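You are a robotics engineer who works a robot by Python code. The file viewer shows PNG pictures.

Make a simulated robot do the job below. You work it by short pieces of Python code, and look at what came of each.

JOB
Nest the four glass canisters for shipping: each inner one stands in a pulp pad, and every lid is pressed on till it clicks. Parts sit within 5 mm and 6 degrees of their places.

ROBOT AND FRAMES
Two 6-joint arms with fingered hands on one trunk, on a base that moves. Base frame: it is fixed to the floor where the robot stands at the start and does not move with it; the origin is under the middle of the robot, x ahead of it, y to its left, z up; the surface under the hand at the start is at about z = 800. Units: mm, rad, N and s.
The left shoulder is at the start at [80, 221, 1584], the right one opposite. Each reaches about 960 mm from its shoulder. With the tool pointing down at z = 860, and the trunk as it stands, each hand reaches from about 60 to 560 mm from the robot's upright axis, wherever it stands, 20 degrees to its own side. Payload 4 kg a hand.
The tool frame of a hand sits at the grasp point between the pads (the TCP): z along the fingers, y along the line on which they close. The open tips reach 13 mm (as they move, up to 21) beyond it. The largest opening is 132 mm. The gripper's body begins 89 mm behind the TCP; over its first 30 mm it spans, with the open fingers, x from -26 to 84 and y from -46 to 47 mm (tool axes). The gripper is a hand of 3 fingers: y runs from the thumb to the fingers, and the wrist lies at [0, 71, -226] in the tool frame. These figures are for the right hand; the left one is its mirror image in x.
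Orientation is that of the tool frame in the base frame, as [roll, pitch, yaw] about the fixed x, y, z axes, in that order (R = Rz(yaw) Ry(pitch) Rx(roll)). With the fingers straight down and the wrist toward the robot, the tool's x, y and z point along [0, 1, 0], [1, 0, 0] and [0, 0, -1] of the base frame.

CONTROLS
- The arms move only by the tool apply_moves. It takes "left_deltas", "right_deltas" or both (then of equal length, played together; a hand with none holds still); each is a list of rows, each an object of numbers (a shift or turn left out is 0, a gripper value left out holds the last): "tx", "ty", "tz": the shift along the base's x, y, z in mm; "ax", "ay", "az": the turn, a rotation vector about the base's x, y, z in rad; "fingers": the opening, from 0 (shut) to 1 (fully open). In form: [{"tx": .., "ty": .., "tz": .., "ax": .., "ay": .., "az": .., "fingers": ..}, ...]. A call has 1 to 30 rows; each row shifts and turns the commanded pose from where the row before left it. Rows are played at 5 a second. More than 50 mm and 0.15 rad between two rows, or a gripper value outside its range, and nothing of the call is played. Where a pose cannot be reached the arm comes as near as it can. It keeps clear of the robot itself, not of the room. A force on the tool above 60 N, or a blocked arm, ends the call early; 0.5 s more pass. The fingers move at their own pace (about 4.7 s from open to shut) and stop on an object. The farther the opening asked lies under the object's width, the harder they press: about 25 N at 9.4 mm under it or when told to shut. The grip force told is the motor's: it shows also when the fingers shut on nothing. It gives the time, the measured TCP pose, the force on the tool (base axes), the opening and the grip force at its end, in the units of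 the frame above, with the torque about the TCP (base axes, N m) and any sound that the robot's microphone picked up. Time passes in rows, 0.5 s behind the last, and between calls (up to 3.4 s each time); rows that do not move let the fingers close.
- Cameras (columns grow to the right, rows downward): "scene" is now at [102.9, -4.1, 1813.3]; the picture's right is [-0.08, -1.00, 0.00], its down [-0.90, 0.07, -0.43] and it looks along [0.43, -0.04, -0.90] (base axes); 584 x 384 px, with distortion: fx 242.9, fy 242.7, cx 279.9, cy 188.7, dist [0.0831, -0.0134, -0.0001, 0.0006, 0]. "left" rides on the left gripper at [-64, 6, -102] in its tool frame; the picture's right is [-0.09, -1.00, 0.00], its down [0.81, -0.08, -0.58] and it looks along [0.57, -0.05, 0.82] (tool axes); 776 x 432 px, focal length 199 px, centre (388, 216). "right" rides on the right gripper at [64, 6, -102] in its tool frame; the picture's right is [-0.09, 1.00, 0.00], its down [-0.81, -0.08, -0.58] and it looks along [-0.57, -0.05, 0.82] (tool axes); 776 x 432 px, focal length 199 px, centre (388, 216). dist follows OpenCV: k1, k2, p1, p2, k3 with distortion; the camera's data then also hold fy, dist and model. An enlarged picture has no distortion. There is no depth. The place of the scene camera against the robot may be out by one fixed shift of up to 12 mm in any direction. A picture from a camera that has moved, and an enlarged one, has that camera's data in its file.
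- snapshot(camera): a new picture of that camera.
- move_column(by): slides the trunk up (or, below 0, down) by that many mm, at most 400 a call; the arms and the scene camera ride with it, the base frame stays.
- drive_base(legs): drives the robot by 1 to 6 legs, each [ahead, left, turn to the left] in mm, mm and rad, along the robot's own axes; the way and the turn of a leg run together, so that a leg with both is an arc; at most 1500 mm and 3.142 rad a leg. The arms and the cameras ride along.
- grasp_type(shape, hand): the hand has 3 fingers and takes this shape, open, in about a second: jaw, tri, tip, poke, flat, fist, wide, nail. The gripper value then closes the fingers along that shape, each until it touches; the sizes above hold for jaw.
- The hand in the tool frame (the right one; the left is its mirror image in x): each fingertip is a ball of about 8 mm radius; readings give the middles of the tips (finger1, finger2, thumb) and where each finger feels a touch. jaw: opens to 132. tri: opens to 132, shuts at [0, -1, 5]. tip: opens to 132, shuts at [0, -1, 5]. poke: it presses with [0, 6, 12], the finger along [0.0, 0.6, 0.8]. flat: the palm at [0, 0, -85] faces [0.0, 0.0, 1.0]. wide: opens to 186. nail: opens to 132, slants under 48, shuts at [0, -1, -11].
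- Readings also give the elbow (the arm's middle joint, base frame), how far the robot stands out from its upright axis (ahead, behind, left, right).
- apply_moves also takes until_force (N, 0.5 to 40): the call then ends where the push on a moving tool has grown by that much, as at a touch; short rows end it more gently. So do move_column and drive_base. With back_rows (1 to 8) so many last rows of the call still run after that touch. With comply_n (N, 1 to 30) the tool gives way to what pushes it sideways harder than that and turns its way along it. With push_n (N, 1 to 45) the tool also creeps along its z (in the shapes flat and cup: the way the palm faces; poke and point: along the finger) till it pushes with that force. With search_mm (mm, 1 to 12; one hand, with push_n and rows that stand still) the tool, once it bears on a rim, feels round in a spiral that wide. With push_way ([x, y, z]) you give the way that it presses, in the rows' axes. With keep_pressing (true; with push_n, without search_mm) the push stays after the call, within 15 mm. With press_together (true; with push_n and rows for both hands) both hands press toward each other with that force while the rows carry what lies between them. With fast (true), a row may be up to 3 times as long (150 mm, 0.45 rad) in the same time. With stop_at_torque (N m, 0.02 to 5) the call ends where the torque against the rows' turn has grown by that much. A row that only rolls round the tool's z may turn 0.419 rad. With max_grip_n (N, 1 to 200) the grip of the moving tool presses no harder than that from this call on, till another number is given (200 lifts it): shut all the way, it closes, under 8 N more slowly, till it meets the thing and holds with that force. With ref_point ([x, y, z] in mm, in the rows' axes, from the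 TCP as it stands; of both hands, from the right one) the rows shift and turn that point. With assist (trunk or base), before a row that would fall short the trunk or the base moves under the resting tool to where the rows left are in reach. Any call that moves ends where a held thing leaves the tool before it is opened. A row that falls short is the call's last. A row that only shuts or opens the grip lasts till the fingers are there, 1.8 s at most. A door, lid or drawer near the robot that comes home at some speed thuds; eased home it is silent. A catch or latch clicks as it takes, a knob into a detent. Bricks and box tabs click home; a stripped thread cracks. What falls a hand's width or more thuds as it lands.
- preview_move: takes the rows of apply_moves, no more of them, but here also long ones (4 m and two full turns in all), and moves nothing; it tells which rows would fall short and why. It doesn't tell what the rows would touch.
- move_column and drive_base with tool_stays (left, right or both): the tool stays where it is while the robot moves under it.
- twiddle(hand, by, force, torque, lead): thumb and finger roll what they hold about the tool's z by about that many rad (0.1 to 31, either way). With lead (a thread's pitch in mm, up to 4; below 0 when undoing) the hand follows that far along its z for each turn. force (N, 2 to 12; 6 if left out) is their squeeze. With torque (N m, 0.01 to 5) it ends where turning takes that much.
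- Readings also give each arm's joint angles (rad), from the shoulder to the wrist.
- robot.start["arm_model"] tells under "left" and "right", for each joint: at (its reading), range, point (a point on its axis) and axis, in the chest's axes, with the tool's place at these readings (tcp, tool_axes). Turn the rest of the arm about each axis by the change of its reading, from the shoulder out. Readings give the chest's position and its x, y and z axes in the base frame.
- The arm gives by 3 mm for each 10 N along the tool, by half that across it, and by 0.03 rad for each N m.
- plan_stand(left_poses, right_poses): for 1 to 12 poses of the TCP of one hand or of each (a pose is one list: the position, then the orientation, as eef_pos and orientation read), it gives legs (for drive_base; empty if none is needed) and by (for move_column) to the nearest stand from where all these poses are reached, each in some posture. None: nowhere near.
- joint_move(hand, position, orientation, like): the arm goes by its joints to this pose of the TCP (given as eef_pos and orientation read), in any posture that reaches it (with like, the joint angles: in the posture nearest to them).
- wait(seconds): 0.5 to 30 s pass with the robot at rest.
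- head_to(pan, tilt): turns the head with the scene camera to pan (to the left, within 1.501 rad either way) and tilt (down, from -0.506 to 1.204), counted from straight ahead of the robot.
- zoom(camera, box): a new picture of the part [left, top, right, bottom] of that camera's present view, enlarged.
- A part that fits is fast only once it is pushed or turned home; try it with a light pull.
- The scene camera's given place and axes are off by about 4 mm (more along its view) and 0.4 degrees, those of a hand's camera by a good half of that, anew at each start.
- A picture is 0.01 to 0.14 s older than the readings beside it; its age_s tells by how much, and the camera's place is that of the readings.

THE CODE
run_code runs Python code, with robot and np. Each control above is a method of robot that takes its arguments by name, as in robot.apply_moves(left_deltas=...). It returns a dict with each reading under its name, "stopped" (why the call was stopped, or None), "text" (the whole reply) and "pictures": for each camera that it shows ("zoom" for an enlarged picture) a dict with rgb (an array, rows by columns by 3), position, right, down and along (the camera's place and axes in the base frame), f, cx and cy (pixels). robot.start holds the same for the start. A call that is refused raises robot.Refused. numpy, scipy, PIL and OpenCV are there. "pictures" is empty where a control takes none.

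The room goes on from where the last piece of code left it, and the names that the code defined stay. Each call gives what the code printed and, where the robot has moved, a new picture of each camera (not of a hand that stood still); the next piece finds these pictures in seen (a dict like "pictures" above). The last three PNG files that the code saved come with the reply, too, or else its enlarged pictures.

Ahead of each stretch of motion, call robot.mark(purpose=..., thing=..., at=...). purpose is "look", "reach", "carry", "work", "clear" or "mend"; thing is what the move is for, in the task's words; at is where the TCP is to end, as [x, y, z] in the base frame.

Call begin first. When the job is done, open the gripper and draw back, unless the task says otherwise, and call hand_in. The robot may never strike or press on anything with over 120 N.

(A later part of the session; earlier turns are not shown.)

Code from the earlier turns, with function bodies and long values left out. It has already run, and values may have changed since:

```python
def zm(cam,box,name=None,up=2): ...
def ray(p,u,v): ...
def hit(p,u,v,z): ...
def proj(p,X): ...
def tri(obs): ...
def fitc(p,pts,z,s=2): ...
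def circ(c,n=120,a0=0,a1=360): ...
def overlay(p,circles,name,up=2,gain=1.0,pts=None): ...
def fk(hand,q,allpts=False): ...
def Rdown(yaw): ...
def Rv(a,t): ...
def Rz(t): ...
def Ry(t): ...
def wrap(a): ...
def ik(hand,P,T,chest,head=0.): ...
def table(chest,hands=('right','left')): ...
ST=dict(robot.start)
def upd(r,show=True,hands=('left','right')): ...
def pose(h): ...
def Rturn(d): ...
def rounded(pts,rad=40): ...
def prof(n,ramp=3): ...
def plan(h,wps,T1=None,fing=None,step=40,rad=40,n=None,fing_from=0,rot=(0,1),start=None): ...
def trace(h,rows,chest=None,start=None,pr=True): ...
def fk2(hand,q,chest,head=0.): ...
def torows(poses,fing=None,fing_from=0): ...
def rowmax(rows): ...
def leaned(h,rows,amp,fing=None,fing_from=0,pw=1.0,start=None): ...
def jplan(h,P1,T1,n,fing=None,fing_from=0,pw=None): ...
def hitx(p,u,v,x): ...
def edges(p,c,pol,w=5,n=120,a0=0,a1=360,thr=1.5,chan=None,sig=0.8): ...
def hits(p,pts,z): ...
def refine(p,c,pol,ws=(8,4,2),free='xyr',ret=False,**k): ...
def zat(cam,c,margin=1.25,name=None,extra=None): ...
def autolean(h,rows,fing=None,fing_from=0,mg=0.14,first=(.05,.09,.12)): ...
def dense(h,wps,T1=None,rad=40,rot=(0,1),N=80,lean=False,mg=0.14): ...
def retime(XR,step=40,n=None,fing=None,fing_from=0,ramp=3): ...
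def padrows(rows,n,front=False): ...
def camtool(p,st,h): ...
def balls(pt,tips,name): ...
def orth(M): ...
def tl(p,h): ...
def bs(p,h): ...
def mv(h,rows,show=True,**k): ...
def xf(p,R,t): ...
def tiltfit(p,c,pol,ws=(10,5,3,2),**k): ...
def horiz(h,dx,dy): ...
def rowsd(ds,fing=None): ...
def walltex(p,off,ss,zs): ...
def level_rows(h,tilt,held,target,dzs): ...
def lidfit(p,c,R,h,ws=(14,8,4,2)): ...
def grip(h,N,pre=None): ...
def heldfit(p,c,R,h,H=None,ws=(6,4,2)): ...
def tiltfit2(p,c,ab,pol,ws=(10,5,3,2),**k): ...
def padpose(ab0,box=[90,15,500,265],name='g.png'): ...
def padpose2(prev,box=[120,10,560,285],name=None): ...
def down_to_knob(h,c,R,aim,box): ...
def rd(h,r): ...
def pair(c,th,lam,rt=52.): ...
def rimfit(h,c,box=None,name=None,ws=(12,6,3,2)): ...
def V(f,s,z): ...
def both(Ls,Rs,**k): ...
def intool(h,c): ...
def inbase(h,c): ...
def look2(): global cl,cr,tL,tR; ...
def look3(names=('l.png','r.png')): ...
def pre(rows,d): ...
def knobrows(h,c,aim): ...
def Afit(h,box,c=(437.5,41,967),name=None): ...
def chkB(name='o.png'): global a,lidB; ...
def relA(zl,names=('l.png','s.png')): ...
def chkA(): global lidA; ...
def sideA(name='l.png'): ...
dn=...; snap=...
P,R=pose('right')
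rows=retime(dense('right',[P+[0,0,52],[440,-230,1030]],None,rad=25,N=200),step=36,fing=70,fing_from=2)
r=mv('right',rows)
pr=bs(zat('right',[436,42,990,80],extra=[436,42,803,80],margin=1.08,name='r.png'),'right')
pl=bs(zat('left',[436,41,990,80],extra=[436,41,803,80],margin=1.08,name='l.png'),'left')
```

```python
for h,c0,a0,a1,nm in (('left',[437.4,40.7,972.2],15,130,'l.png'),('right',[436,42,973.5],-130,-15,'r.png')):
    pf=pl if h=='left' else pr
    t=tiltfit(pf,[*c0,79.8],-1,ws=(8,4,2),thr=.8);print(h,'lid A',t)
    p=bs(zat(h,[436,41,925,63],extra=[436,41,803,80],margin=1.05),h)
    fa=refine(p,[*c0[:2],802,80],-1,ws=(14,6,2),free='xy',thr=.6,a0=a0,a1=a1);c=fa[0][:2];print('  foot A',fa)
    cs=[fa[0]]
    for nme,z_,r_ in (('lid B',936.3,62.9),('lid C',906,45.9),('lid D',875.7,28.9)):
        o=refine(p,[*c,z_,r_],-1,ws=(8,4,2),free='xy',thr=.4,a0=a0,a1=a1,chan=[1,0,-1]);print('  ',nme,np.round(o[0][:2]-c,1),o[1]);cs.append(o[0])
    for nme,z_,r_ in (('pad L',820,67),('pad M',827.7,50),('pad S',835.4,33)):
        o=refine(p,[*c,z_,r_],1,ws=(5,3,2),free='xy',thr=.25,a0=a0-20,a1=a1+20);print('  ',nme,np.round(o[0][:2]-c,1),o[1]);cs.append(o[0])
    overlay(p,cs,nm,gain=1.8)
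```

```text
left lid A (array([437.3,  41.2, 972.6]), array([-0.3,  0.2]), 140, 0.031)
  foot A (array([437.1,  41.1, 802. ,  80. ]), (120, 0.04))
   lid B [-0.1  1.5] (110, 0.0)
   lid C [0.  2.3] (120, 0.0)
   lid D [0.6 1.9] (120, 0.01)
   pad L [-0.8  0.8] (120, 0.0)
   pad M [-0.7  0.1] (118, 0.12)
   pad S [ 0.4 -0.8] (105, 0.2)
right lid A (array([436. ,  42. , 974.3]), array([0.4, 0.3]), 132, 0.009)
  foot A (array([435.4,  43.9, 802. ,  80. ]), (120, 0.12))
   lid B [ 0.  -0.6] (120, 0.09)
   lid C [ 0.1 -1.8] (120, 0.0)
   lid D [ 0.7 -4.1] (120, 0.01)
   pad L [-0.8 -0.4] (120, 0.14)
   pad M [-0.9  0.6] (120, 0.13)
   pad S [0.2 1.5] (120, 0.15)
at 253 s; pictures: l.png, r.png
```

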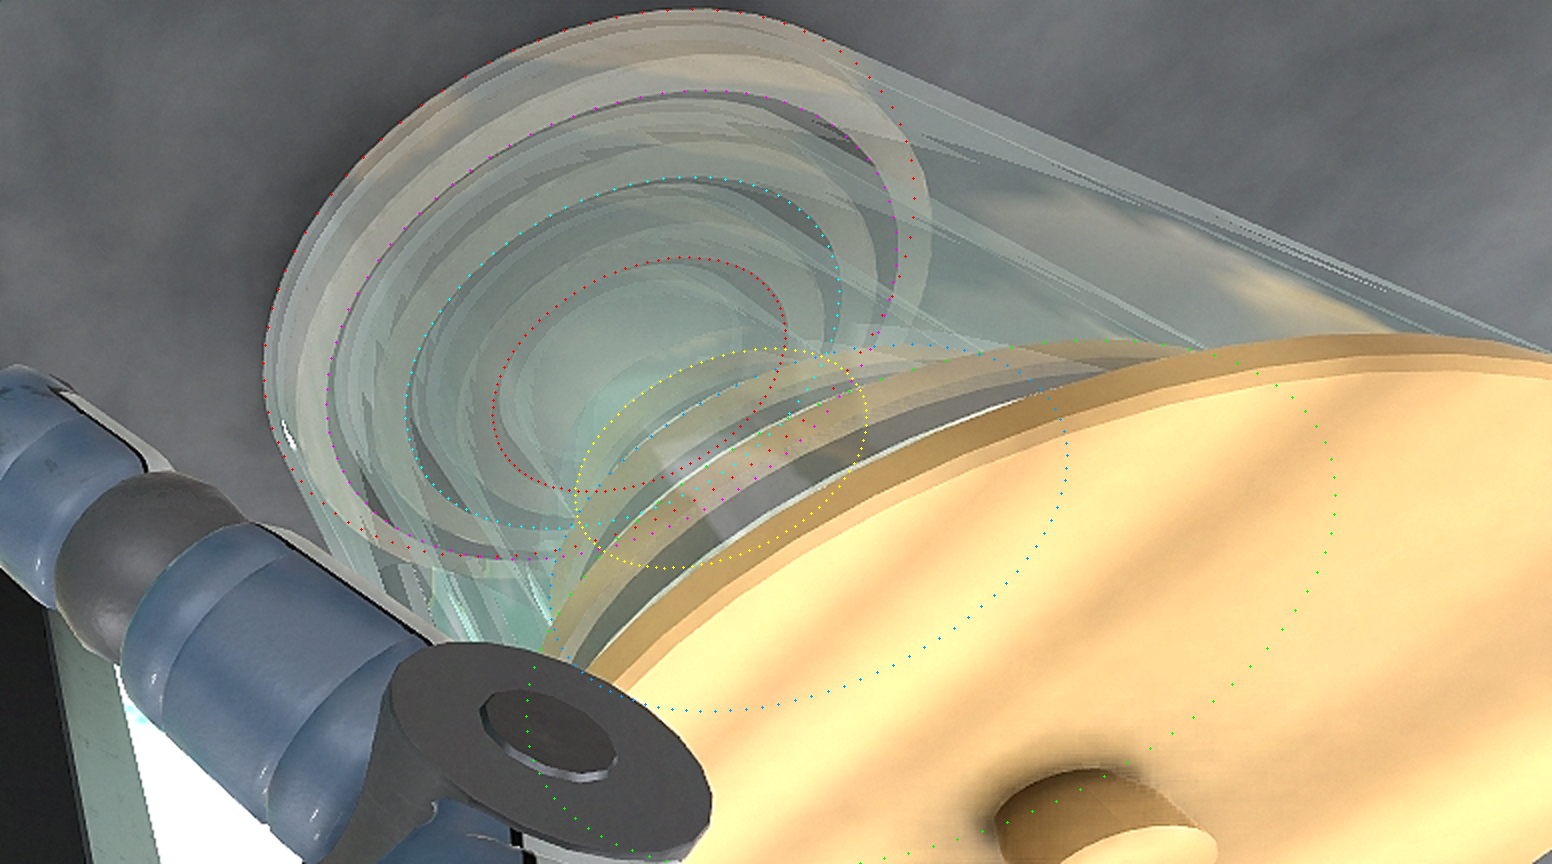

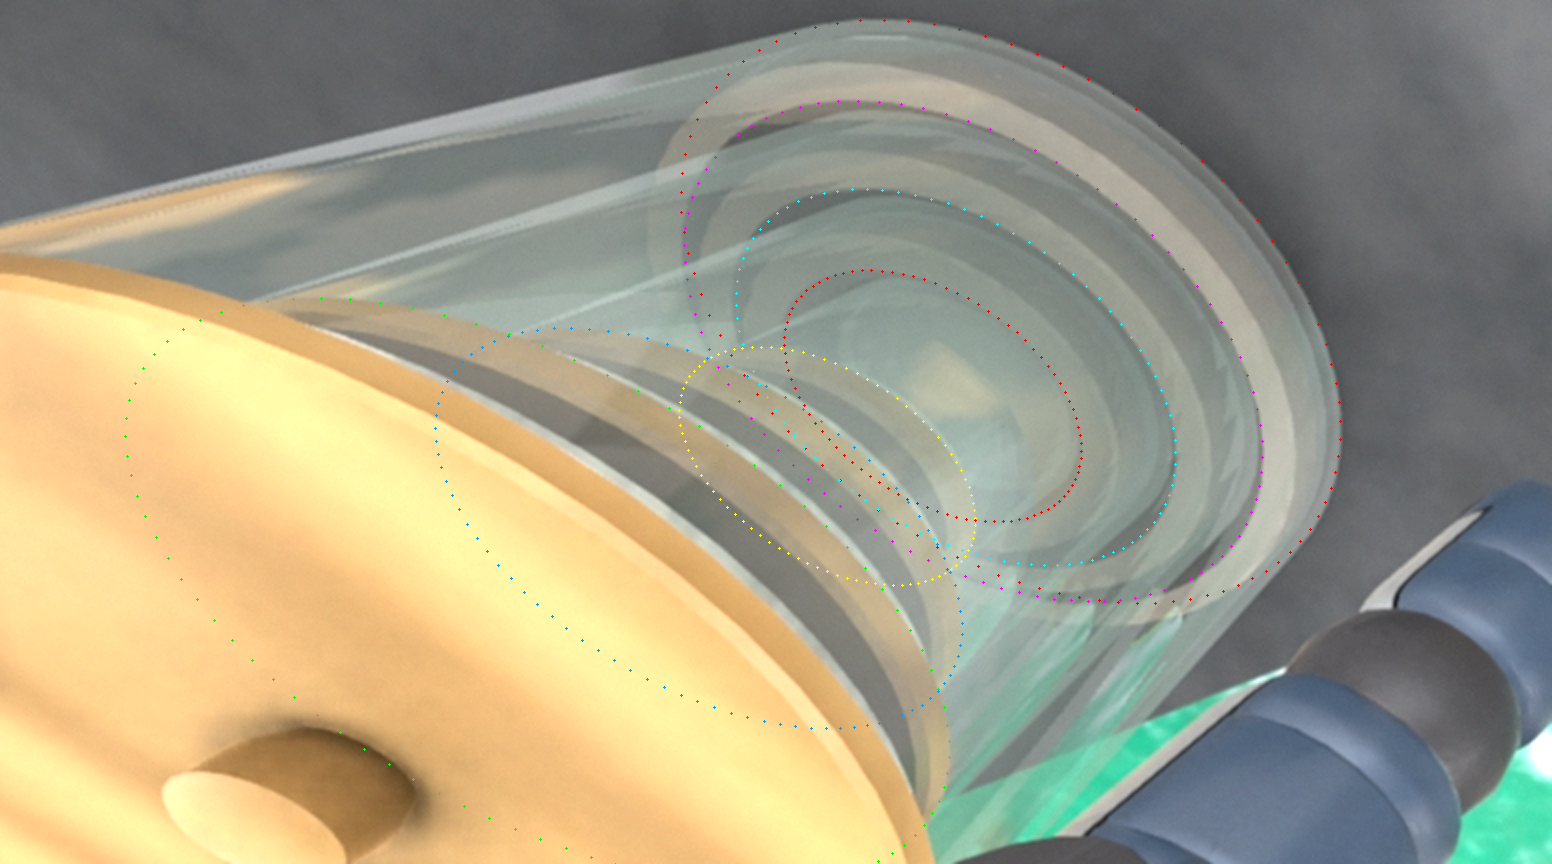

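Request:
hand_in()

```text
Handed in.
```

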